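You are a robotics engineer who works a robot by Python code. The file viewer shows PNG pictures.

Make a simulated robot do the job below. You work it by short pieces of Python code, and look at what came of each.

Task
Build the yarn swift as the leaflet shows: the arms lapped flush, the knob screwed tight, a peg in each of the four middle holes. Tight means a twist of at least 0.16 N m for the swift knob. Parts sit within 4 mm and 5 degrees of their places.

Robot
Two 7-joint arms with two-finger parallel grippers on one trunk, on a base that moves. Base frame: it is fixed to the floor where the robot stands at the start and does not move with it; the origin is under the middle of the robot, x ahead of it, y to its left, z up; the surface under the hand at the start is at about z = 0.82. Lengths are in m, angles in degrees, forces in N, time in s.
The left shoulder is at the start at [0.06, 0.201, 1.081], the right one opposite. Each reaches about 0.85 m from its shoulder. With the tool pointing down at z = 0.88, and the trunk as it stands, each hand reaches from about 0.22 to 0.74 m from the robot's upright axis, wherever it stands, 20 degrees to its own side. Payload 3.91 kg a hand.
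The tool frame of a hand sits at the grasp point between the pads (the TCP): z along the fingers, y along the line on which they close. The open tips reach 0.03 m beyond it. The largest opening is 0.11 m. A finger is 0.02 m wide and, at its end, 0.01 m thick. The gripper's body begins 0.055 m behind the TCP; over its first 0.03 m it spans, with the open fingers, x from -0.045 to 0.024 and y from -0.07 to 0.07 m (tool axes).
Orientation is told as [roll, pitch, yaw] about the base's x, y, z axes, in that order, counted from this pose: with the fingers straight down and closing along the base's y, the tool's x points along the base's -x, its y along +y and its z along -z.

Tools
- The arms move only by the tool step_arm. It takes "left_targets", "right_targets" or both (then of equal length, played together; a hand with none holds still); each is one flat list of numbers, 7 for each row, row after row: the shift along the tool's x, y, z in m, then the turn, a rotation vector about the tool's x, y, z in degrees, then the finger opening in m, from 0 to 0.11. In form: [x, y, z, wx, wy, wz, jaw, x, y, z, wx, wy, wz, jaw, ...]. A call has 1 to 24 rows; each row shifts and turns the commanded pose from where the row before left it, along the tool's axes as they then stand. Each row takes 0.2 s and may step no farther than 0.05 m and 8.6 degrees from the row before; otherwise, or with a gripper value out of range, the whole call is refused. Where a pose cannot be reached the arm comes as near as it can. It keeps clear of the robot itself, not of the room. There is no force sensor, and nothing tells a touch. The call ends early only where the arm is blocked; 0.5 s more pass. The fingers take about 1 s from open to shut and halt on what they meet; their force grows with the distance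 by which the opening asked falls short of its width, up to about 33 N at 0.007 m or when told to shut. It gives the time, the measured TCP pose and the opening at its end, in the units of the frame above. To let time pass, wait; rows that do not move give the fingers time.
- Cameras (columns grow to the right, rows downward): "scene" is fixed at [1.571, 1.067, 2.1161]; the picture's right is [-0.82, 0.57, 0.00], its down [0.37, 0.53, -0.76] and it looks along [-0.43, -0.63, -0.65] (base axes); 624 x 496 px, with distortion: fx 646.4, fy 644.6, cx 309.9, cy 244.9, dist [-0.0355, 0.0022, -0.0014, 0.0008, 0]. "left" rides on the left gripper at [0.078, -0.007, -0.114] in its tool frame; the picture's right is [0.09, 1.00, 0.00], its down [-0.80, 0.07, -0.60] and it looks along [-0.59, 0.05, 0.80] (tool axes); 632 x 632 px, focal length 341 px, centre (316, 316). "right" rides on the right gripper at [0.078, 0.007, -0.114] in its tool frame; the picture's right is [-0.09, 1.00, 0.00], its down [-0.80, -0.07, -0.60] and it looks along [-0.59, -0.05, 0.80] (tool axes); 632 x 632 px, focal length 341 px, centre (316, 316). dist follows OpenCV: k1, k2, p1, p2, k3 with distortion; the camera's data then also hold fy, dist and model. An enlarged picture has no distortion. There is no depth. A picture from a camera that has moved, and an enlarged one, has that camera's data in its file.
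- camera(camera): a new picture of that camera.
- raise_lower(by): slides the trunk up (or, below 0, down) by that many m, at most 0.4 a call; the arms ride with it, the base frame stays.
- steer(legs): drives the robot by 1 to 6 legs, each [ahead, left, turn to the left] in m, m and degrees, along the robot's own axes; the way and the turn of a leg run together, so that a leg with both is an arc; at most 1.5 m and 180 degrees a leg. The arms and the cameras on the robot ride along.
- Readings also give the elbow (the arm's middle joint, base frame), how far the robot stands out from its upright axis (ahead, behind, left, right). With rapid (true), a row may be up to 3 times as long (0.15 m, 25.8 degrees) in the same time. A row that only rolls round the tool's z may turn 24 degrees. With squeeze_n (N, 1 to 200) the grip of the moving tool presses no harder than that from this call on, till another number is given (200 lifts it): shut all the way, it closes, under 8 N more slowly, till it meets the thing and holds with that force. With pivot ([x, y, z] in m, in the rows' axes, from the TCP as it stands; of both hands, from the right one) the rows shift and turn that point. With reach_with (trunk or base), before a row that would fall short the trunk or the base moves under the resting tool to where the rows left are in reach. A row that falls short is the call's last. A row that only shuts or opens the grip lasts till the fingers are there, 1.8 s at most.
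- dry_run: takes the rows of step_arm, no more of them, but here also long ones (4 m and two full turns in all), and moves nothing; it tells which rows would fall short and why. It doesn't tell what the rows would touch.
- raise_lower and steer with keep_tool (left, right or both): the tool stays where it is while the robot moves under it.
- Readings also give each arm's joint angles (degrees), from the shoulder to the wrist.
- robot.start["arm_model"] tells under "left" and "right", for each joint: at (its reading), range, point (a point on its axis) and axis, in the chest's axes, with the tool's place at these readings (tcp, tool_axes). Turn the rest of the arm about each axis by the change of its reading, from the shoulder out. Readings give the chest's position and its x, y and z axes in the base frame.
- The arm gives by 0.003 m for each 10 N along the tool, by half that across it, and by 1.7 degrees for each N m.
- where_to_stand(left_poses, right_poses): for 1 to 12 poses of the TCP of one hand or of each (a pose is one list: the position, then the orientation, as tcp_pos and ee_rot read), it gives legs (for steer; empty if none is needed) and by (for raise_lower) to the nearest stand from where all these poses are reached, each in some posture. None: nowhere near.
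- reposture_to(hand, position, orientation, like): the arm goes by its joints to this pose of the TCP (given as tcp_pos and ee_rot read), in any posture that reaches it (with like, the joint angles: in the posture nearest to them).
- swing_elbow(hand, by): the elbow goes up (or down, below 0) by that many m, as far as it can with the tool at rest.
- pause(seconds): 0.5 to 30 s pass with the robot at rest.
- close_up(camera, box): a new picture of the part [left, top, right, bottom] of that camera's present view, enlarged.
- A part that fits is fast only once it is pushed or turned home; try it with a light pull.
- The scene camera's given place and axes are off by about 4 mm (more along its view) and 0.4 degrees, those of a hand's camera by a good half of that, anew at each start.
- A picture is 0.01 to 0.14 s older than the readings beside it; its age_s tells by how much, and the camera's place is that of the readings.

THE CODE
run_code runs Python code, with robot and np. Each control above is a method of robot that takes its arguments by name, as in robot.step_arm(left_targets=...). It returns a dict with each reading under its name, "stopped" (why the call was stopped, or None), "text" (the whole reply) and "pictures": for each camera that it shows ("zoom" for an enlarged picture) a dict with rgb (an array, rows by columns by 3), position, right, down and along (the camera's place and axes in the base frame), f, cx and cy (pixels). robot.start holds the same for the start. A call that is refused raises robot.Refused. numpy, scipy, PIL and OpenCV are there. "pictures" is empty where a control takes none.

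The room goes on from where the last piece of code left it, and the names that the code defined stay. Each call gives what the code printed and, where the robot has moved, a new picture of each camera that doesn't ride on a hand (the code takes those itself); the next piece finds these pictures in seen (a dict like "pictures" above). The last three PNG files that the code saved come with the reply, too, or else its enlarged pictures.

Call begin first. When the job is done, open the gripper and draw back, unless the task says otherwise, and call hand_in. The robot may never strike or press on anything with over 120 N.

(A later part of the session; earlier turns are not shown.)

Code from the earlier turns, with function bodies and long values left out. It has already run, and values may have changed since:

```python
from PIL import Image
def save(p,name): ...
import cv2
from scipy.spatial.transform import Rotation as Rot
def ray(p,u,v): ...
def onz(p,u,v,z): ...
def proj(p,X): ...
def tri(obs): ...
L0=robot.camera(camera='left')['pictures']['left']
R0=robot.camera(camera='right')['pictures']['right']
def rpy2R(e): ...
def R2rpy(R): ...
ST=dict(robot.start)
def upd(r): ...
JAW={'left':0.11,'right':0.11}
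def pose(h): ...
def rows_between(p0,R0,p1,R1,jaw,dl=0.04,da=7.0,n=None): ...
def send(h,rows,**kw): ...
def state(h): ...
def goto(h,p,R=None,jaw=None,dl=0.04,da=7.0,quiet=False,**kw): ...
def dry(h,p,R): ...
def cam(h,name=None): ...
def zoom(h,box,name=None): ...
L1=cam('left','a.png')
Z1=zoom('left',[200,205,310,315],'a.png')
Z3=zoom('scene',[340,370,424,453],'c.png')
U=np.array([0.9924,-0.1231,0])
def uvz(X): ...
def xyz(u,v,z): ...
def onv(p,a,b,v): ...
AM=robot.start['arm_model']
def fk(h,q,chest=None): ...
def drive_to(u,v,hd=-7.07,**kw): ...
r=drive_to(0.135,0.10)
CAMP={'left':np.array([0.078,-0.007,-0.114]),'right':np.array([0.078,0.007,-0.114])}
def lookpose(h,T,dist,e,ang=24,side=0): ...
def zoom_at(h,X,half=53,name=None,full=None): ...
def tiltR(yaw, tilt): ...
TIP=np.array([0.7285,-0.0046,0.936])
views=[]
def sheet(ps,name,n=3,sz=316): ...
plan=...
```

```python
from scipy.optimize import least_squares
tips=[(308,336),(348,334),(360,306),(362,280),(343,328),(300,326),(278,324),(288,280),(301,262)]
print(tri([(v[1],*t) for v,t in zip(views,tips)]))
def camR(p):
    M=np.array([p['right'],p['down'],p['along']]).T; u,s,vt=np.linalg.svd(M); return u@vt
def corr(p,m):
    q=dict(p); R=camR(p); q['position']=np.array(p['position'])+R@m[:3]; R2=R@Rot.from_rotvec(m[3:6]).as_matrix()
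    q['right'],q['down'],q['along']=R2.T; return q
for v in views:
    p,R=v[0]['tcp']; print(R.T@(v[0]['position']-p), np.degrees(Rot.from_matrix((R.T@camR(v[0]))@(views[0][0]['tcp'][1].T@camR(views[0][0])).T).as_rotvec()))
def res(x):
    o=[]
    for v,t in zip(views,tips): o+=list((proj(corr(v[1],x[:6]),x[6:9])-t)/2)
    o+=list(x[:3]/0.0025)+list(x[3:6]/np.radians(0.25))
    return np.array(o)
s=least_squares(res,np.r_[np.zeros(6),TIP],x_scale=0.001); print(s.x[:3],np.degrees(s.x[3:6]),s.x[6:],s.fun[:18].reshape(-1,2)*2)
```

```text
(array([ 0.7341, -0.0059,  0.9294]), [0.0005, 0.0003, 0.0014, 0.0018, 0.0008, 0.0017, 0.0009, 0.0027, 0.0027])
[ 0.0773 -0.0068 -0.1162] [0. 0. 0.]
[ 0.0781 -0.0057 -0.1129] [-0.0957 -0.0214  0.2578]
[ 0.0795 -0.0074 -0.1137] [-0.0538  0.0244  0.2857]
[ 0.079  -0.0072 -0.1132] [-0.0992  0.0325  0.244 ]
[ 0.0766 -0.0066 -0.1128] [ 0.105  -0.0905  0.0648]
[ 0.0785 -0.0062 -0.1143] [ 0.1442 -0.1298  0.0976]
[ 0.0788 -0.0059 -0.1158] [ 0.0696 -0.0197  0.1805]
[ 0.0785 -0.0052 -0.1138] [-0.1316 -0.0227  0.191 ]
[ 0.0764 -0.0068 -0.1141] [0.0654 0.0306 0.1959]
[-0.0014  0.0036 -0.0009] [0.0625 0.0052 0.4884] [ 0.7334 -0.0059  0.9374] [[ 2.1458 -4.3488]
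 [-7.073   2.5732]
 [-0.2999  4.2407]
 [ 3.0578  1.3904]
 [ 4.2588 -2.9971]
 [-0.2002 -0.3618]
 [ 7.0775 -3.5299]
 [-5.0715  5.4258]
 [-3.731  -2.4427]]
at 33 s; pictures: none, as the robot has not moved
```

```python
GM={'left':np.array([(0,632),(0,380),(50,320),(120,260),(165,222),(205,222),(210,330),(420,340),(422,245),(470,245),(520,290),(580,355),(632,420),(632,632)]),
    'right':np.array([(0,632),(0,420),(50,360),(120,290),(165,248),(212,250),(215,345),(425,335),(425,228),(470,228),(520,265),(590,325),(632,380),(632,632)])}
def ortho(p,zt,c,half=0.30,res=0.0008):
    n=int(2*half/res); g=(np.arange(n)-n/2)*res
    X=np.stack(list(np.meshgrid(c[0]+g,c[1]+g,indexing='xy'))+[np.full((n,n),zt)],-1)
    d=X-p['position']; z=d@p['along']; u=p['cx']+p['f']*(d@p['right'])/z; v=p['cy']+p['f']*(d@p['down'])/z
    img=cv2.remap(np.asarray(p['rgb']).astype(np.uint8),(u-0.5).astype(np.float32),(v-0.5).astype(np.float32),cv2.INTER_CUBIC)
    m=np.full((632,632),255,np.uint8); cv2.fillPoly(m,[GM[p['hand']].astype(np.int32)],0)
    mk=cv2.remap(m,u.astype(np.float32),v.astype(np.float32),cv2.INTER_NEAREST); mk[z<0.05]=0
    uu=X@U; mk[(uu<0.46)|(uu>0.93)]=0
    return img,mk,X
def hp(img):
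    g=np.log(cv2.cvtColor(img,cv2.COLOR_RGB2GRAY).astype(np.float32)+10); return cv2.GaussianBlur(g,(0,0),0.8)-cv2.GaussianBlur(g,(0,0),5)
def table_tracks(fs,m0,zt,c,excl):
    O=[]
    for f in fs:
        q=corr(f,m0); img,mk,X=ortho(q,zt,c)
        hsv=cv2.cvtColor(img,cv2.COLOR_RGB2HSV)
        for E,r in excl:
            for zz in (zt,zt+0.03):
                o=q['position']; P=o+(np.array([E[0],E[1],zz])-o)*(zt-o[2])/(zz-o[2]); mk[np.linalg.norm(X[...,:2]-P[:2],axis=-1)<r*(zt-o[2])/(zz-o[2])]=0
        O.append((hp(img),cv2.erode(mk,np.ones((45,45),np.uint8)),X,q,img))
    tracks=[]; used=np.zeros(O[0][1].shape,np.uint8); w=16; sr=9
    for i,(g,mk,X,q,_) in enumerate(O):
        pts=cv2.goodFeaturesToTrack(g,120,0.02,14,mask=mk&~used,blockSize=11)
        if pts is None: continue
        for x,y in pts.reshape(-1,2).astype(int):
            if min(x,y)<w+sr or max(x,y)>=g.shape[0]-w-sr: continue
            T=g[y-w:y+w+1,x-w:x+w+1]; tr=[(i,proj(q,X[y,x]))]
            for j,(g2,mk2,_,q2,_) in enumerate(O):
                if j==i or not mk2[y,x]: continue
                C=cv2.matchTemplate(g2[y-w-sr:y+w+sr+1,x-w-sr:x+w+sr+1],T,cv2.TM_CCOEFF_NORMED); _,mx,_,(a,b)=cv2.minMaxLoc(C)
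                if mx<0.75 or a in(0,2*sr) or b in(0,2*sr): continue
                H=np.array([[C[b,a+1]-2*mx+C[b,a-1],(C[b+1,a+1]-C[b+1,a-1]-C[b-1,a+1]+C[b-1,a-1])/4],[0,C[b+1,a]-2*mx+C[b-1,a]]]);H[1,0]=H[0,1]
                if np.linalg.eigvalsh(-H)[0]<0.02: continue
                dd=-np.linalg.solve(H,[(C[b,a+1]-C[b,a-1])/2,(C[b+1,a]-C[b-1,a])/2])
                tr.append((j,proj(q2,X[y,x]+0.0008*np.array([a-sr+dd[0],b-sr+dd[1],0]))))
            if len(tr)>=2: tracks.append((X[y,x].copy(),tr)); cv2.circle(used,(int(x),int(y)),10,255,-1)
    return tracks,O
mL=s.x[:6].copy()
tracks,O=table_tracks([v[0] for v in views],mL,0.821,TIP,[((0.733,-0.006),0.105)])
print(len(tracks),sum(len(t[1]) for t in tracks))
sheet([o[4] for o in O],'a.png')
def BA(views,tips,tracks,m0,tip0):
    n=len(views); I=np.array([j for t in tracks for j,_ in t[1]]); K=np.array([k for k,t in enumerate(tracks) for _ in t[1]]); UV=np.array([uv for t in tracks for _,uv in t[1]])
    P0=np.array([v[0]['position'] for v in views]); Rs=np.array([camR(v[0]) for v in views])
    def poses(x):
        e=x[10:].reshape(n,6); R=Rs@Rot.from_rotvec(e[:,3:]).as_matrix(); P=P0+e[:,:3]+R@x[:3]; return P,R@Rot.from_rotvec(x[3:6]).as_matrix()
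    def res(x):
        P,R=poses(x); d=np.einsum('nij,nj->ni',R[I],np.c_[(UV-316)/341,np.ones(len(UV))]); X=P[I]+d*((x[9]-P[I,2])/d[:,2])[:,None]
        M=np.stack([np.bincount(K,X[:,a])/np.bincount(K) for a in range(3)],1)
        c=np.einsum('nji,nj->ni',R[I],M[K]-P[I]); r=(316+341*c[:,:2]/c[:,2:]-UV)/0.3
        r=r/(1+(r**2).sum(1,keepdims=True)/4)**0.35
        o=list(r.ravel())
        for i,(v,t) in enumerate(zip(views,tips)):
            c=R[i].T@(x[6:9]-P[i]); z=v[1]; o+=list((np.array([z['cx'],z['cy']])+z['f']*c[:2]/c[2]-t)/1.2)
        e=x[10:].reshape(n,6)
        return np.r_[o,x[:3]/0.0025,x[3:6]/np.radians(0.25),e[:,:3].ravel()/0.0006,e[:,3:].ravel()/np.radians(0.1)]
    s=least_squares(res,np.r_[m0,tip0,0.821,np.zeros(6*n)],x_scale=0.001)
    C=np.linalg.inv(s.jac.T@s.jac); sd=np.sqrt(np.diag(C))
    print('mount',s.x[:3],np.degrees(s.x[3:6]),'sd',sd[:3],np.degrees(sd[3:6]),'tip',s.x[6:9],'table',s.x[9],sd[6:10],'rms',np.sqrt(np.mean(s.fun[:2*len(UV)]**2))*0.3)
    e=s.x[10:].reshape(n,6); print(np.c_[e[:,:3]*1000,np.degrees(e[:,3:])]); print('tipres',s.fun[2*len(UV):2*len(UV)+2*n]*1.2)
    return s,poses(s.x)
sL,PL=BA(views,tips,tracks,mL,s.x[6:9])
```

```text
168 522
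mount [-0.001   0.0017  0.0025] [-0.1128 -0.0025 -0.0597] sd [0.0003 0.0007 0.0015] [0.0427 0.0866 0.1367] tip [ 0.7332 -0.006   0.937 ] table 0.8199575611818768 [0.0003 0.0003 0.0014 0.0018] rms 0.054232187412267964
[[-0.4228 -0.0375 -0.6334 -0.0595  0.0553  0.035 ]
 [-0.7484 -0.7781  0.3757  0.0416 -0.0569 -0.039 ]
 [ 0.6956 -0.7173  0.3632 -0.0295 -0.0533 -0.0459]
 [ 0.024  -0.2029  0.5063 -0.0947  0.0376  0.0309]
 [-0.0609  0.8295  1.541   0.0496  0.0344 -0.0113]
 [ 0.2993  0.4063 -0.4789  0.07   -0.0266  0.0533]
 [-0.1366 -0.0388 -1.5158  0.0247  0.0002 -0.0121]
 [ 0.2225  0.4189  0.4519 -0.0292 -0.017  -0.0228]
 [ 0.1274  0.1197 -0.61    0.0088  0.0258  0.0024]]
tipres [ 0.3616 -1.1725 -0.3783  0.1866  1.4562  1.0135 -0.0729 -0.3928  0.179   0.188  -0.1523  0.1232  0.4934 -0.6614  0.0676  0.1138 -0.0792  0.1695]
at 33 s; pictures: a.png
```

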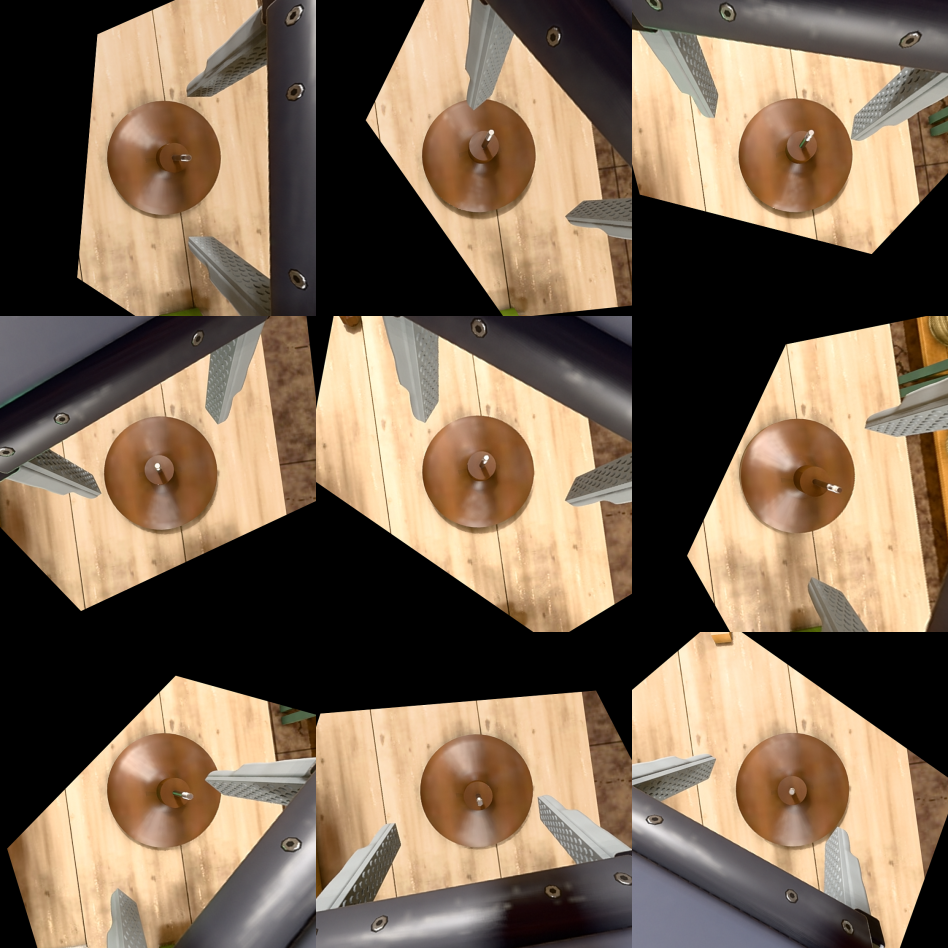

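```python
MNT={'left':sL.x[:6].copy(),'right':np.zeros(6)}
TIP=sL.x[6:9].copy(); ZT=0.820
def setpose(p,P,R):
    q=dict(p); q['position']=np.array(P); q['right'],q['down'],q['along']=np.array(R).T; return q
REF=[setpose(v[0],P,R) for v,P,R in zip(views,*PL)]
RZ=[setpose(v[1],P,R) for v,P,R in zip(views,*PL)]
print('foot',tri([(RZ[0],318,178),(RZ[1],408,182),(RZ[3],360,219),(RZ[4],347,240),(RZ[8],306,245),(RZ[7],300,189)]))
for i,(a,b) in [(3,((196,219),(524,219))),(8,((147,245),(463,245)))]: print('post d',np.linalg.norm(onz(RZ[i],*a,0.89)-onz(RZ[i],*b,0.89)))
print('spindle d',np.linalg.norm(onz(RZ[8],268,261,0.936)-onz(RZ[8],335,261,0.936)))
EXC=[((0.733,-0.006),0.105)]
def mkref(q,c):
    img,mk,X=ortho(q,ZT,c)
    for E,r in EXC:
        for zz in (ZT,ZT+0.03):
            o=q['position']; P=o+(np.array([E[0],E[1],zz])-o)*(ZT-o[2])/(zz-o[2]); mk[np.linalg.norm(X[...,:2]-P[:2],axis=-1)<r*(ZT-o[2])/(zz-o[2])]=0
    g=hp(img); mk=cv2.erode(mk,np.ones((45,45),np.uint8))
    return g,mk,X
MC=TIP.copy()
MAP=[]
for q in REF:
    g,mk,X=mkref(q,MC); pts=cv2.goodFeaturesToTrack(g,100,0.02,14,mask=mk,blockSize=11).reshape(-1,2).astype(int); MAP.append((g,pts,X))
def localize(f,verbose=True,q0=None):
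    q=q0 or corr(f,MNT[f['hand']]); qq=q
    for it,sr in enumerate((14,4)):
        g2,mk2,X2=mkref(q,MC); w=16; W=[];UV=[]
        for g,pts,X in MAP:
            for x,y in pts:
                if min(x,y)<w+sr or max(x,y)>=g.shape[0]-w-sr or not mk2[y,x]: continue
                C=cv2.matchTemplate(g2[y-w-sr:y+w+sr+1,x-w-sr:x+w+sr+1],g[y-w:y+w+1,x-w:x+w+1],cv2.TM_CCOEFF_NORMED); _,mx,_,(a,b)=cv2.minMaxLoc(C)
                if mx<0.75 or a in(0,2*sr) or b in(0,2*sr): continue
                H=np.array([[C[b,a+1]-2*mx+C[b,a-1],(C[b+1,a+1]-C[b+1,a-1]-C[b-1,a+1]+C[b-1,a-1])/4],[0,C[b+1,a]-2*mx+C[b-1,a]]]);H[1,0]=H[0,1]
                if np.linalg.eigvalsh(-H)[0]<0.02: continue
                dd=-np.linalg.solve(H,[(C[b,a+1]-C[b,a-1])/2,(C[b+1,a]-C[b-1,a])/2])
                W.append(X[y,x]); UV.append(proj(q,X[y,x]+0.0008*np.array([a-sr+dd[0],b-sr+dd[1],0])))
        if len(W)<6:
            if verbose: print('loc: few',len(W))
            return qq
        W=np.array(W);UV=np.array(UV); R0=camR(qq);P0=qq['position']
        def res(x):
            R=R0@Rot.from_rotvec(x[3:]).as_matrix(); c=(W-P0-x[:3])@R; r=(316+341*c[:,:2]/c[:,2:]-UV)/0.25
            r=r/(1+(r**2).sum(1,keepdims=True)/4)**0.4
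            return np.r_[r.ravel(),x[:3]/0.003,x[3:]/np.radians(0.12)]
        s=least_squares(res,np.zeros(6),x_scale=0.001); q=setpose(f,P0+s.x[:3],R0@Rot.from_rotvec(s.x[3:]).as_matrix())
    if verbose: print('loc n',len(W),'d mm',s.x[:3]*1000,'deg',np.degrees(s.x[3:]),'rms',round(np.sqrt(np.mean(s.fun[:-6]**2))*0.25,3))
    return q
def like(z,q): return setpose(z,q['position'],camR(q))
q=localize(L1); print(onz(like(Z1,q),281,487,0.937))
q=localize(L0)
W0=onz(Z3,316,248,0.832); print('washer',W0,np.linalg.norm(onz(Z3,272,250,0.832)-onz(Z3,360,250,0.832)))
for yaw,t in [(180,30),(160,30),(140,30),(130,30)]:
    print(yaw,dry('left',[0.80,0.2,1.05],tiltR(yaw,t))[:200])
```

```text
foot (array([ 0.7335, -0.0063,  0.8855]), [0.0003, 0.0004, 0.0009, 0.0, 0.0001, 0.0007])
post d 0.04397542356491466
post d 0.04386483363491137
spindle d 0.007855366840300224
loc n 120 d mm [ 1.0287 -0.6521  1.1773] deg [-0.0109 -0.0837 -0.044 ] rms 0.051
[ 0.7326 -0.0055  0.937 ]
Traceback (most recent call last):
  File "code15", line 48, in <module>
    q=localize(L0)
  File "code15", line 23, in localize
    q=q0 or corr(f,MNT[f['hand']]); qq=q
                       ~^^^^^^^^
KeyError: 'hand'
at 33 s; pictures: none, as the robot has not moved
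```

```python
W0=onz(Z3,316,248,0.832); print('washer',W0,np.linalg.norm(onz(Z3,272,250,0.832)-onz(Z3,360,250,0.832)))
def ik(h,p,R,q0=None,chest=None):
    q0=np.array(ST[h+'_joint angles'] if q0 is None else q0,float); rg=np.array(AM[h]['range'])
    if np.shape(R)==(3,): R=rpy2R(R)
    def res(q):
        a,B,_=fk(h,q,chest); return np.r_[(a-p)*1000,np.degrees(Rot.from_matrix(B.T@R).as_rotvec())*3,(q-q0)*0.01]
    s=least_squares(res,np.clip(q0,rg[:,0]+1.1,rg[:,1]-1.1),bounds=(rg[:,0]+1,rg[:,1]-1)); return s.x,np.linalg.norm(s.fun[:6])
LEAF=[(xyz(0.402,0.351,1.083),xyz(0.402,0.78,1.083)),(xyz(0.418,-0.31,1.086),xyz(0.431,-0.74,1.083))]
def clear(h,q=None,chest=None):
    p,R,pts=fk(h,ST[h+'_joint angles'] if q is None else q,chest); ch=[pts[1],pts[3],pts[5],p]; out=[]
    for a,b in zip(ch[:-1],ch[1:]):
        A=a+np.linspace(0,1,15)[:,None]*(b-a); out.append(min(np.linalg.norm(A[:,None]-(c+np.linspace(0,1,30)[:,None]*(d-c))[None],axis=-1).min() for c,d in LEAF))
    return np.round(out,3)
for yaw,t in [(165,30),(165,35),(150,30),(175,30)]:
    q,e=ik('left',np.array([W0[0],W0[1],0.85]),tiltR(yaw,t)); print(yaw,t,q.round(0),round(e,2),clear('left',q))
print(dry('left',[0.90,0.41,1.0],tiltR(165,30)))
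```

```text
washer [0.9182 0.4227 0.832 ] 0.035022946418849926
165 30 [ 20.  78. -19.  31.  23.  41. 134.] 0.01 [0.071 0.126 0.36 ]
165 35 [ 22.  75. -14.  37.  27.  33. 127.] 0.0 [0.079 0.129 0.347]
150 30 [ 25.  83. -14.  16.  23.  54. 120.] 0.02 [0.043 0.101 0.367]
175 30 [ 17.  76. -23.  35.  23.  35. 146.] 0.0 [0.078 0.138 0.359]
every row is in reach
at 33 s; pictures: scene
```

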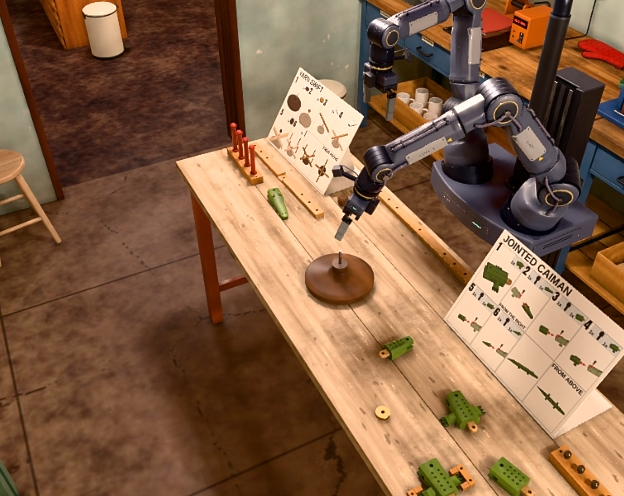

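```python
def chest_at(u,v,hd=-7.07,z=1.1355): return (xyz(u,v,z),Rot.from_euler('z',hd,degrees=True).as_matrix())
for (u,v,hd) in [(0.1325,0.0954,-6.5),(0.15,0.095,-7),(0.15,0.25,-7),(0.15,0.1,-22),(0.15,0.2,-22),(0.15,0.0,-7)]:
  for yaw,t in [(185,35),(185,42)]:
    ch=chest_at(u,v,hd); q,e=ik('left',np.array([W0[0],W0[1],0.85]),tiltR(yaw,t),[20,70,-10,45,10,30,160],ch); print(u,v,hd,yaw,t,q.round(0),round(e,2),clear('left',q,ch))
```

```text
0.1325 0.0954 -6.5 185 35 [ 17.  74. -17.  43.   8.  22. 164.] 0.0 [0.089 0.145 0.348]
0.1325 0.0954 -6.5 185 42 [ 19.  72. -12.  50.   9.  10. 159.] 0.0 [0.095 0.147 0.333]
0.15 0.095 -7 185 35 [ 18.  70. -15.  51.   8.  18. 161.] 0.0 [0.097 0.168 0.348]
0.15 0.095 -7 185 42 [ 21.  69.  -9.  57.   8.   6. 157.] 0.0 [0.1   0.165 0.333]
0.15 0.25 -7 185 35 [ -6.  73. -32.  64.  22.  10. 171.] 0.0 [0.109 0.201 0.348]
0.15 0.25 -7 185 42 [ -5.  72. -27.  69.  21.  -2. 169.] 0.0 [0.111 0.199 0.333]
0.15 0.1 -22 185 35 [ 38.  58.  -8.  65.   9.  10. 154.] 0.0 [0.101 0.207 0.348]
0.15 0.1 -22 185 42 [ 43.  58.   1.  70.   3.  -1. 154.] 0.0 [0.101 0.193 0.333]
0.15 0.2 -22 185 35 [ 21.  59. -19.  75.  13.   3. 164.] 0.0 [0.105 0.236 0.348]
0.15 0.2 -22 185 42 [ 25.  58. -13.  79.  11.  -9. 162.] 0.0 [0.105 0.226 0.333]
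0.15 0.0 -7 185 35 [ 29.  76. -10.  30.   9.  31. 152.] 0.0 [0.072 0.119 0.348]
0.15 0.0 -7 185 42 [ 32.  73.  -2.  39.   9.  18. 146.] 0.0 [0.077 0.118 0.333]
at 33 s; pictures: none, as the robot has not moved
```

```python
upd(robot.raise_lower(by=0.009))
RW=tiltR(182,36)
t=dry('left',[0.90,0.42,0.98],RW); print(t)
if t.startswith('every'):
    goto('left',[0.90,0.42,0.98],RW,jaw=0.07); upd(robot.pause(seconds=0.5)); print(clear('left'),ST['chest position'])
    F=cam('left','a.png'); Z=zoom_at('left',W0,name='b.png',full=F)
    zoom('scene',[380,150,624,400],'c.png')
```

```text
every row is in reach
left [0.8986 0.4214 0.9799] [   0.    35.9 -178.2] open 0.0701 q [6.0, 58.1, -30.9, 58.3, 30.4, 26.9, 146.4] elbow [0.5207, 0.331, 1.3026] t 36.8
[0.157 0.226 0.325] [0.1465, 0.0821, 1.1459]
at 37 s; pictures: scene, a.png, b.png, c.png
```

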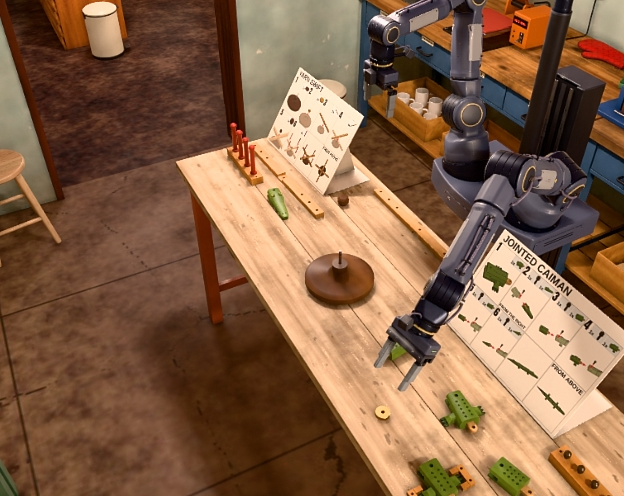

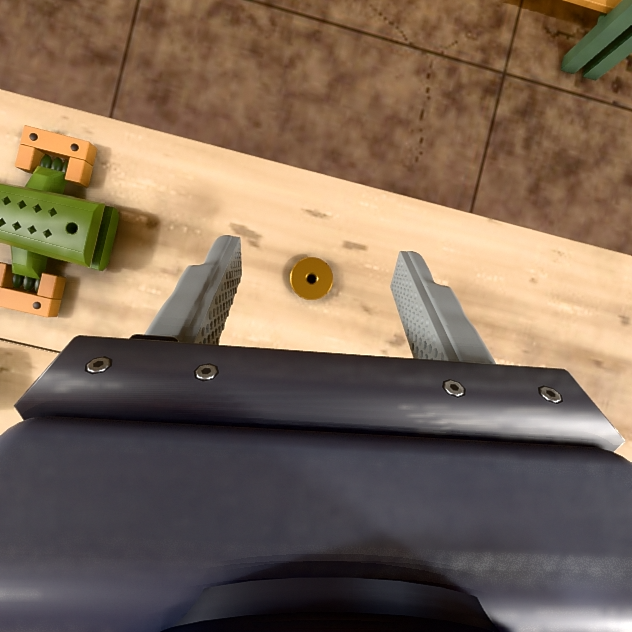

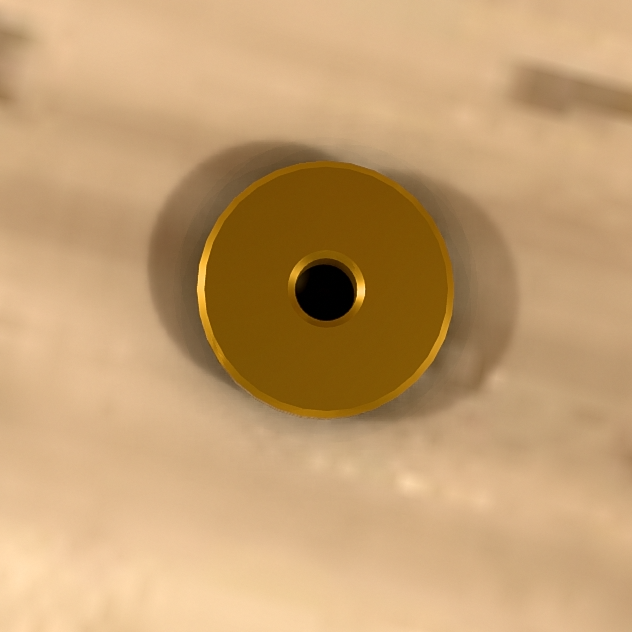

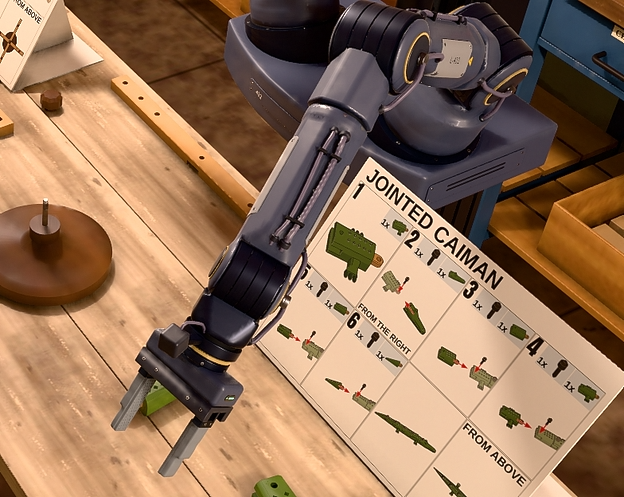

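```python
def C(p): return corr(p,MNT[p['hand']])
# camera pose in tool frame (nominal, averaged from readings)
def nomR(h):
    sg=1 if h=='left' else -1
    Rs=[v[0]['tcp'][1].T@camR(v[0]) for v in views]; R=Rot.from_matrix(Rs).mean().as_matrix()
    if h=='right': M=np.diag([1,-1,1]); R=M@R@np.diag([-1,1,1])
    return R
NR={h:nomR(h) for h in('left','right')}; print(NR['left'].T, np.mean([v[0]['tcp'][1].T@(v[0]['position']-v[0]['tcp'][0]) for v in views],0))
def toolcam(p):
    h=p['hand']; m=MNT[h]; return setpose(p,CAMP[h]+NR[h]@m[:3],NR[h]@Rot.from_rotvec(m[3:]).as_matrix())
def tcp_from(q):
    t=toolcam(q); R=camR(q)@camR(t).T; return q['position']-R@t['position'],R
W1=onz(C(Z),326,289,0.832); print(W1,np.linalg.norm(onz(C(Z),198,289,0.831)-onz(C(Z),454,289,0.831)),np.linalg.norm(onz(C(Z),294,289,0.831)-onz(C(Z),358,289,0.831)),tcp_from(C(F))[0])
fw=np.array([RW[0,2],RW[1,2],0]); fw/=np.linalg.norm(fw)
G=W1-0.011*fw
goto('left',[G[0],G[1],0.895],RW,dl=0.025); upd(robot.pause(seconds=0.5)); print(clear('left'),ST['chest position'])
F=cam('left','a.png'); Z=zoom_at('left',W1,name='b.png',full=F); print(tcp_from(C(F))[0],proj(C(Z),W1))
```

```text
[[ 0.0881  0.9961  0.0005]
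 [-0.8011  0.0712 -0.5943]
 [-0.592   0.052   0.8043]] [ 0.0781 -0.0064 -0.1141]
[0.9195 0.4224 0.832 ] 0.035776505612155146 0.008944044682559585 [0.897  0.4225 0.9797]
left [0.9088 0.421  0.893 ] [   0.2   36.1 -177.5] open 0.0701 q [11.4, 68.1, -26.7, 52.5, 33.1, 21.3, 143.5] elbow [0.5447, 0.3391, 1.2437] t 38.6
[0.123 0.186 0.329] [0.1465, 0.0822, 1.1459]
[0.9075 0.4206 0.8936] [324.8675 293.2878]
at 39 s; pictures: scene, a.png, b.png
```

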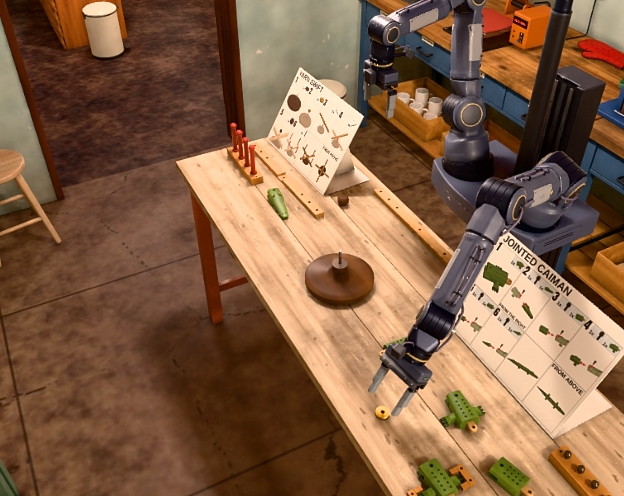

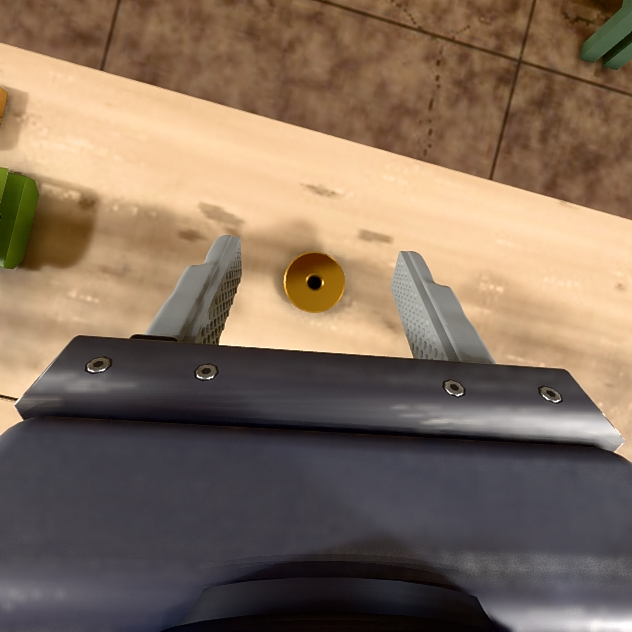

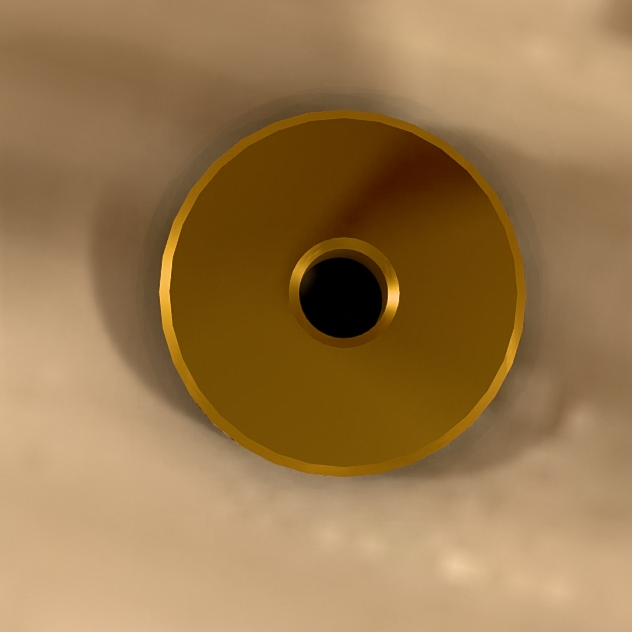

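```python
def rel(h,d,rv=(0,0,0),jaw=None,dl=0.02,da=6.0,n=None,wait=0.5,quiet=False,**kw):
    p0,Rc=pose(h)
    if jaw is not None: JAW[h]=jaw
    R1=Rot.from_rotvec(np.radians(rv)).as_matrix()@Rc
    r=send(h,rows_between(p0,Rc,p0+np.array(d,float),R1,JAW[h],dl,da,n),**kw)
    if wait: upd(robot.pause(seconds=wait))
    if not quiet: state(h)
    return r
def grip(h,jaw,**kw):
    JAW[h]=jaw; r=send(h,[[0,0,0,0,0,0,jaw]],**kw); upd(robot.pause(seconds=0.5)); state(h); return r
W2=onz(C(Z),343,293,0.832); T=tcp_from(C(F))[0]; dia=np.linalg.norm(onz(C(Z),160,293,0.831)-onz(C(Z),526,293,0.831)); print(W2,T,dia)
d=W2-0.011*fw-T; d[2]=0.857-0.8938
rel('left',d,jaw=0.06); print(clear('left'))
F=cam('left','a.png'); Z=zoom_at('left',W2,name='b.png',full=F); print(tcp_from(C(F))[0],proj(C(Z),W2))
Zs=zoom('scene',[340,360,424,443],'c.png')
```

```text
[0.9197 0.4206 0.832 ] [0.9075 0.4206 0.8936] 0.03569906254924864
left [0.9096 0.4193 0.8579] [   0.3   36.  -177.5] open 0.0598 q [13.6, 72.4, -25.0, 49.7, 33.8, 19.3, 142.0] elbow [0.5511, 0.3445, 1.2158] t 40.4
[0.107 0.168 0.334]
[0.9079 0.4205 0.8563] [327.9113 286.0045]
at 40 s; pictures: scene, a.png, b.png, c.png
```

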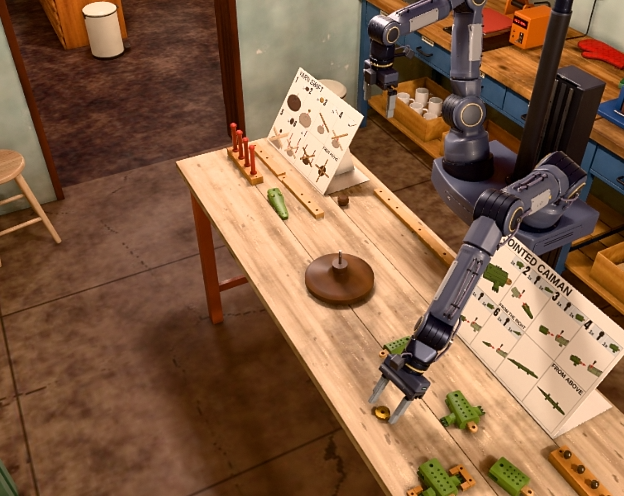

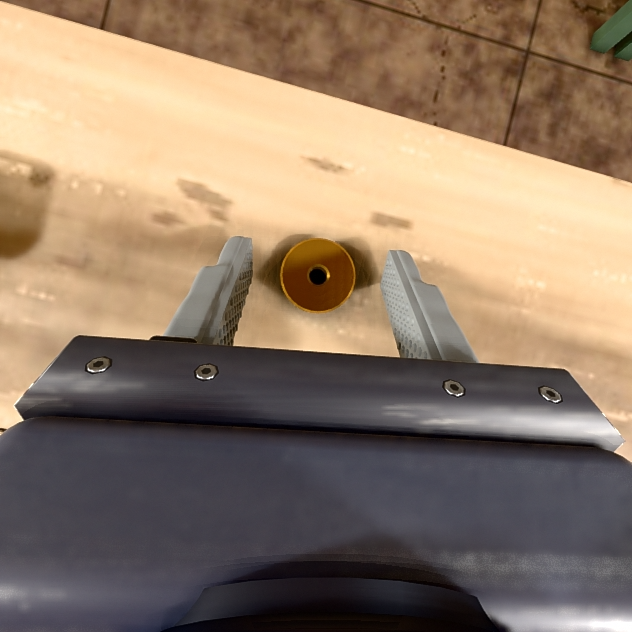

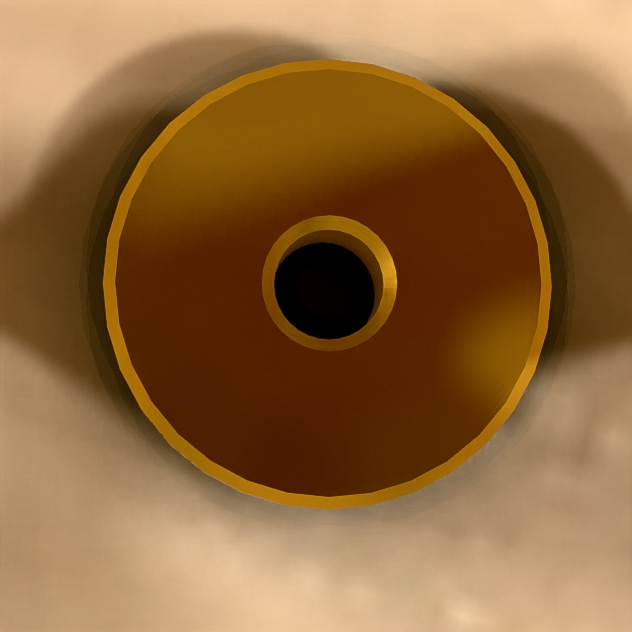

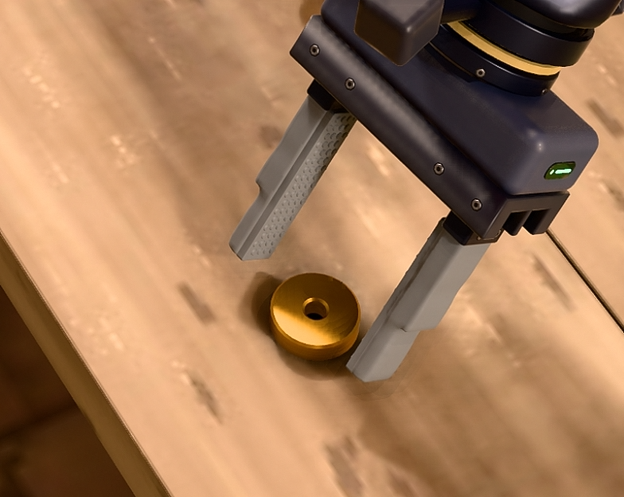

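```python
rel('left',[0,0,-0.0045])
grip('left',0.0,squeeze_n=20)
F=cam('left'); Z=zoom_at('left',W2,name='a.png',full=F)
rel('left',[0,0,0.04])
F=cam('left','b.png'); ZW=zoom('left',[265,222,371,328],'c.png')
```

```text
left [0.9098 0.4191 0.8522] [   0.3   36.  -177.5] open 0.0598 q [13.8, 73.2, -25.0, 48.9, 33.9, 19.3, 142.1] elbow [0.5512, 0.3467, 1.2099] t 41.6
left [0.9102 0.4187 0.8519] [   0.    35.9 -177.7] open 0.0352 q [13.5, 73.4, -25.6, 48.9, 33.8, 19.2, 142.5] elbow [0.5512, 0.3424, 1.2106] t 43.7
left [0.911  0.4183 0.8939] [   0.    35.9 -177.7] open 0.0352 q [10.9, 68.7, -27.7, 51.9, 33.5, 21.6, 143.9] elbow [0.5455, 0.3344, 1.2399] t 45.3
at 45 s; pictures: scene, a.png, b.png, c.png
```

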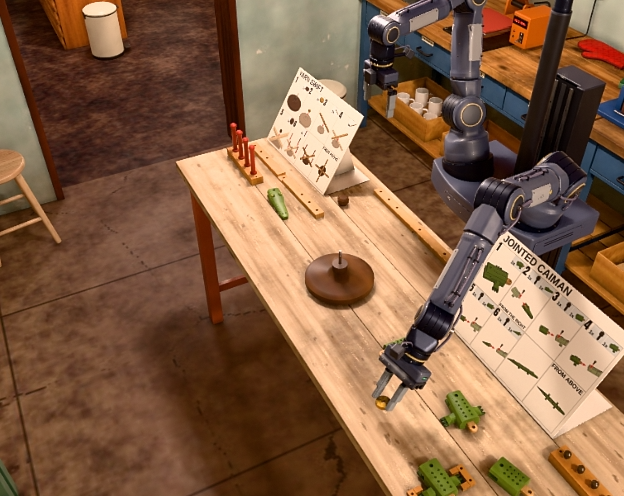

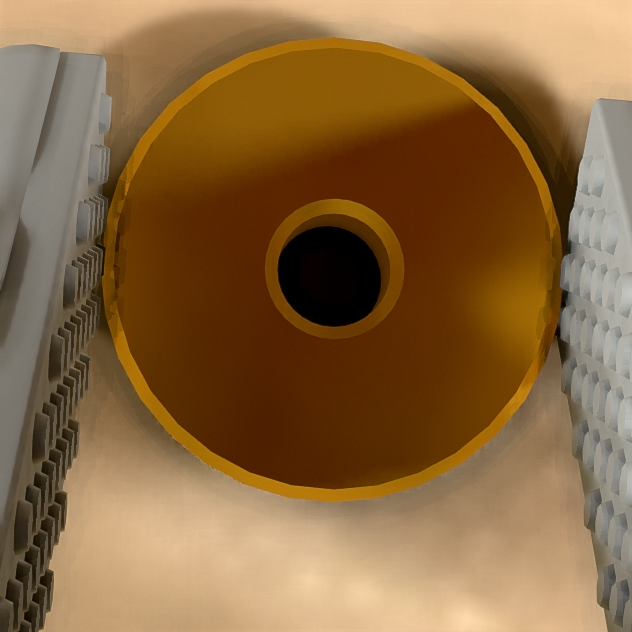

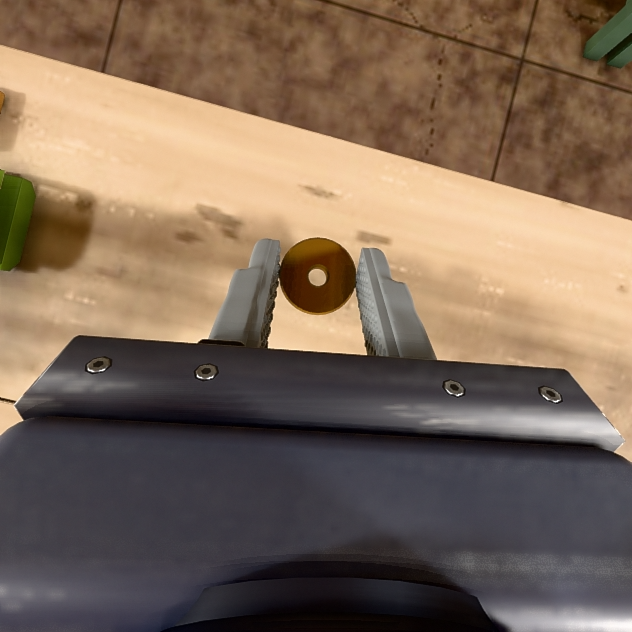

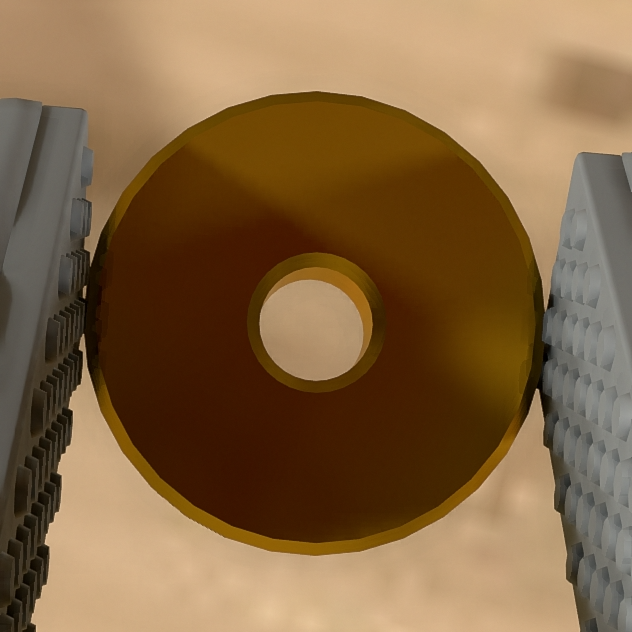

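```python
def at_depth(p,u,v,z):
    o,d=ray(p,u,v); return o+d*z/(d@p['along'])
wt=at_depth(toolcam(ZW),316,323,0.036*ZW['f']/461)-0.001*RW.T@np.array([0,0,-1.]); print('washer top in tool',wt,RW@wt)
rel('left',[0,0,0.11],dl=0.03,wait=0)
RS=tiltR(140,36)
P=TIP+np.array([0,0,0.025+0.011])-RS@wt; print(P)
t=dry('left',P,RS); print(t)
if t.startswith('every'):
    goto('left',P,RS,dl=0.03); upd(robot.pause(seconds=0.5))
    F=cam('left','a.png'); Z=zoom('left',[265,222,371,328],'b.png'); q=localize(F); print(tcp_from(q)[0],proj(like(Z,q),TIP))
```

```text
washer top in tool [-0.0037  0.0001  0.0248] [ 0.0116  0.0003 -0.0222]
left [0.9114 0.4207 1.002 ] [   0.3   36.2 -177.5] open 0.0066 q [5.3, 57.8, -31.8, 54.6, 28.0, 30.5, 150.4] elbow [0.5198, 0.328, 1.3036] t 47.0
[0.7243 0.0016 0.9952]
every row is in reach
left [0.7222 0.0028 0.9973] [  0.1  35.6 139.7] open 0.0 q [-31.8, 51.6, -18.9, 93.1, 29.0, 10.1, 137.2] elbow [0.4435, 0.1903, 1.3898] t 51.3
loc n 22 d mm [1.5795 1.1788 1.1058] deg [ 0.0275  0.0369 -0.0659] rms 0.045
[0.7227 0.0036 0.996 ] [300.7476 331.9289]
at 52 s; pictures: scene, a.png, b.png
```

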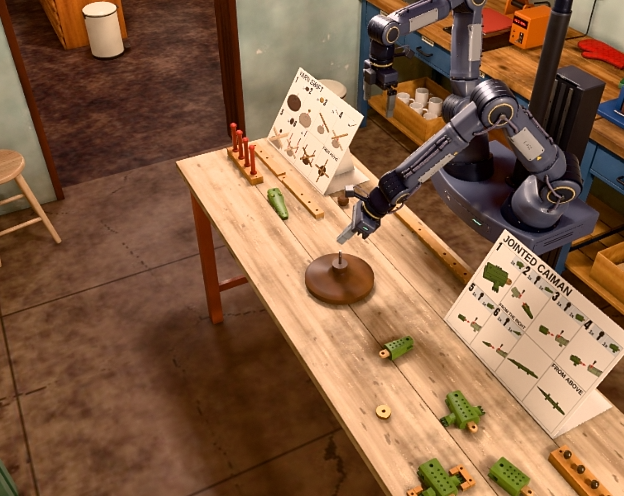

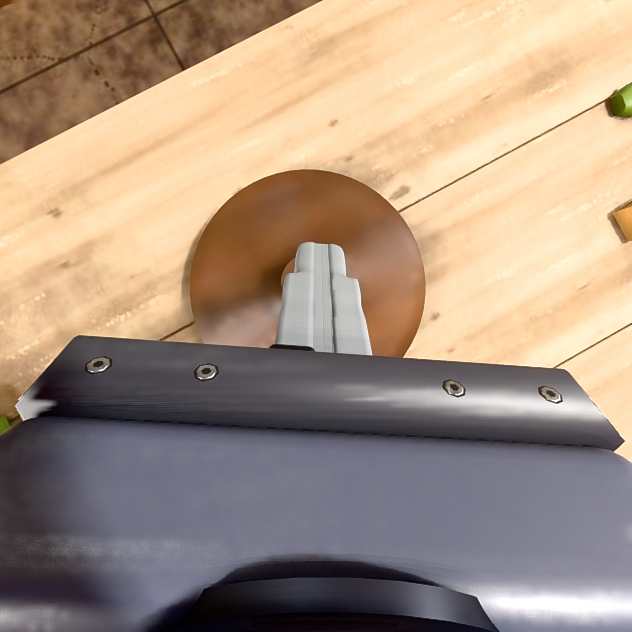

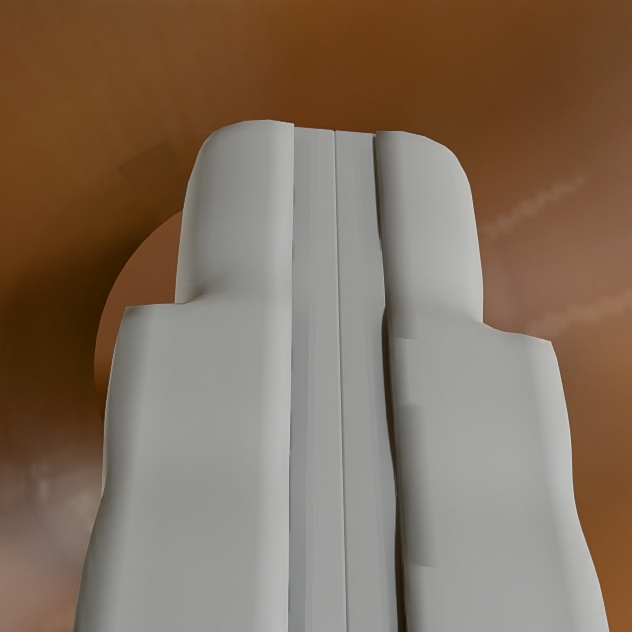

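```python
Z3b=zoom('scene',[340,370,424,453],'a.png')
for (u,v,hd) in [(0.15,0.2,-22),(0.16,0.3,-22),(0.165,0.25,-25),(0.165,0.2,-27),(0.17,0.3,-27)]:
  for yaw,t in [(0,0),(0,-8),(150,5)]:
    ch=chest_at(u,v,hd,1.145); q,e=ik('left',np.array([W0[0],W0[1],0.851]),tiltR(yaw,t),[20,70,-10,45,10,70,yaw],ch); q2,e2=ik('left',np.array([W0[0],W0[1],0.98]),tiltR(yaw,t),q,ch); print(u,v,hd,yaw,t,q.round(0),round(e,2),round(e2,2),clear('left',q,ch))
print('leg',uvz(onz(L0,590,178,0.7)),uvz(onz(L0,590,178,0.4)),uvz(onz(R0,210,115,0.0)))
```

```text
0.15 0.2 -22 0 0 [ 25.  74. -19.  32.   1.  65.  -7.] 0.0 0.0 [0.08  0.21  0.458]
0.15 0.2 -22 0 -8 [ 24.  68. -18.  46.   1.  49.  -8.] 0.0 0.0 [0.095 0.224 0.43 ]
0.15 0.2 -22 150 5 [ 26.  70. -17.  40.   2.  57. 141.] 0.0 0.0 [0.089 0.216 0.442]
0.16 0.3 -22 0 0 [ 14.  71. -20.  46.  -0.  58.   2.] 0.0 0.0 [0.092 0.24  0.458]
0.16 0.3 -22 0 -8 [ 12.  66. -21.  57.   0.  43.   2.] 0.0 0.0 [0.101 0.251 0.43 ]
0.16 0.3 -22 150 5 [ 15.  68. -19.  52.   1.  50. 150.] 0.0 0.0 [0.097 0.246 0.442]
0.165 0.25 -25 0 0 [ 22.  67. -20.  49.   1.  56.  -4.] 0.0 0.0 [0.091 0.251 0.458]
0.165 0.25 -25 0 -8 [ 21.  62. -20.  59.   1.  42.  -4.] 0.0 0.0 [0.098 0.261 0.43 ]
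0.165 0.25 -25 150 5 [ 23.  64. -18.  54.   2.  49. 144.] 0.0 0.0 [0.095 0.255 0.442]
0.165 0.2 -27 0 0 [ 30.  66. -19.  46.   1.  58.  -9.] 0.0 0.0 [0.087 0.248 0.458]
0.165 0.2 -27 0 -8 [ 29.  61. -19.  57.   2.  43. -11.] 0.0 0.0 [0.095 0.257 0.43 ]
0.165 0.2 -27 150 5 [ 31.  63. -17.  51.   3.  51. 138.] 0.0 0.0 [0.092 0.251 0.442]
0.17 0.3 -27 0 0 [ 18.  65. -21.  56.   1.  52.   0.] 0.0 0.0 [0.093 0.269 0.458]
0.17 0.3 -27 0 -8 [ 17.  61. -22.  65.   1.  38.  -0.] 0.0 0.0 [0.098 0.277 0.43 ]
0.17 0.3 -27 150 5 [ 19.  62. -19.  61.   2.  45. 148.] 0.0 0.0 [0.096 0.273 0.442]
leg [0.3495 0.4881 0.7   ] [0.3762 0.7299 0.4   ] [ 0.4051 -0.7026  0.    ]
at 52 s; pictures: a.png
```

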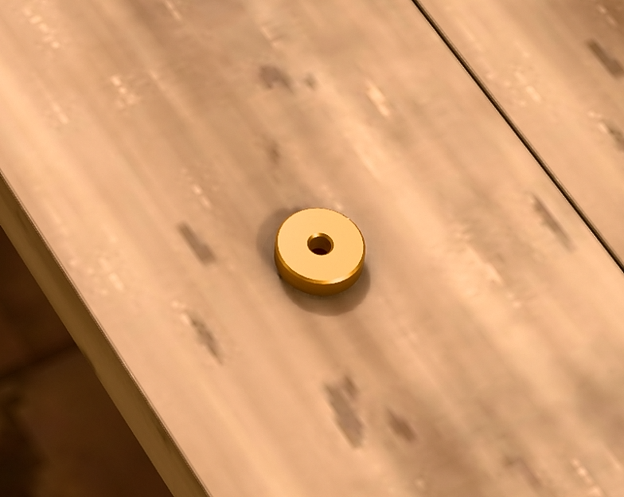

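```python
goto('left',[0.66,0.08,1.2],tiltR(100,10),jaw=0.07)
goto('left',[0.64,0.12,1.22],tiltR(0,0))
r=drive_to(0.16,0.28,-22); state('left'); state('right'); print(ST['chest position'])
```

```text
left [0.6596 0.0794 1.1997] [ -0.4  10.2 100.4] open 0.0703 q [-39.3, 33.6, -25.8, 73.9, 3.1, 75.0, 123.1] elbow [0.367, 0.2435, 1.4515] t 53.7
left [0.6387 0.12   1.2198] [ 0.   0.2 -0.5] open 0.0703 q [-29.4, 29.2, -7.5, 73.7, -14.9, 85.5, 30.9] elbow [0.3711, 0.2806, 1.4511] t 57.2
robot [0.1619 0.2883 0.    ] -22.3
left [0.6834 0.1675 1.2192] [  0.    0.4 -15.9] open 0.0703 q [-29.3, 29.2, -7.6, 73.6, -14.8, 85.6, 31.1] elbow [0.4699, 0.3925, 1.4535] t 59.7
right [ 0.3991 -0.1129  1.2224] [ -0.2  -0.3 -22.3] open 0.1099 q [14.9, -6.9, 19.7, 104.8, -18.0, 83.4, 6.9] elbow [0.0979, -0.0297, 1.4619] t 59.7
[0.1968, 0.2629, 1.1455]
at 60 s; pictures: scene
```

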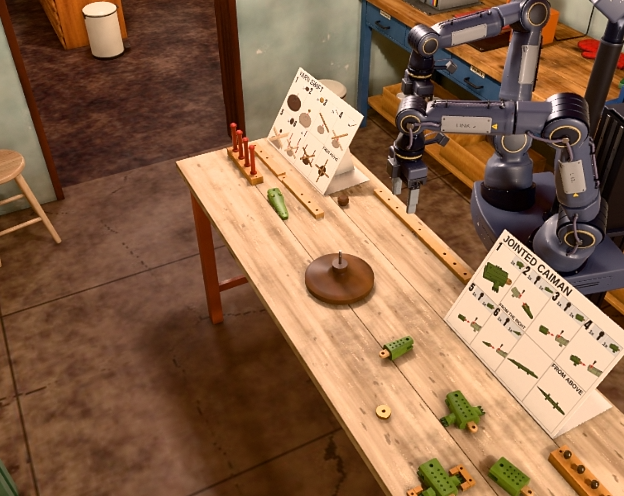

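```python
W3=W2+(onz(Z3b,320,243,0.83)-onz(Z3,316,248,0.83)); W3[2]=0.830; print(W3)
RW=tiltR(-5,0)
for z in (0.9,0.851):
    q,e=ik('left',np.array([W3[0],W3[1],z]),RW); print(q.round(0),e,clear('left',q))
t=dry('left',[W3[0]-0.02,W3[1],1.02],RW); print(t)
if t.startswith('every'):
    goto('left',[W3[0]-0.02,W3[1],1.02],RW,jaw=0.06)
    goto('left',[W3[0],W3[1],0.90],RW,dl=0.025); upd(robot.pause(seconds=0.5)); print(clear('left'),ST['chest position'])
    F=cam('left','a.png'); Z=zoom_at('left',W3,name='b.png',full=F); print(tcp_from(C(F))[0],proj(C(Z),W3))
    zoom('scene',[430,120,624,320],'c.png')
```

```text
[0.9169 0.4197 0.83  ]
[ 18.  63.  -8.  50. -13.  61.   1.] 0.002656701900252619 [0.103 0.253 0.456]
[ 20.  68.  -8.  47. -14.  57.   1.] 0.0028505251500538804 [0.092 0.24  0.457]
every row is in reach
left [0.8976 0.4189 1.0189] [ 0.2  0.  -5.1] open 0.0603 q [11.2, 48.8, -13.6, 56.2, -9.4, 69.0, 0.4] elbow [0.6025, 0.4466, 1.3376] t 62.7
left [0.9154 0.42   0.9014] [-0.1 -0.2 -4.6] open 0.0603 q [16.3, 62.5, -12.8, 50.5, -8.2, 60.0, -0.3] elbow [0.6427, 0.4434, 1.2595] t 64.2
[0.103 0.257 0.455] [0.198, 0.2647, 1.1445]
[0.917  0.4193 0.9022] [328.6996 285.4311]
at 65 s; pictures: scene, a.png, b.png, c.png
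```

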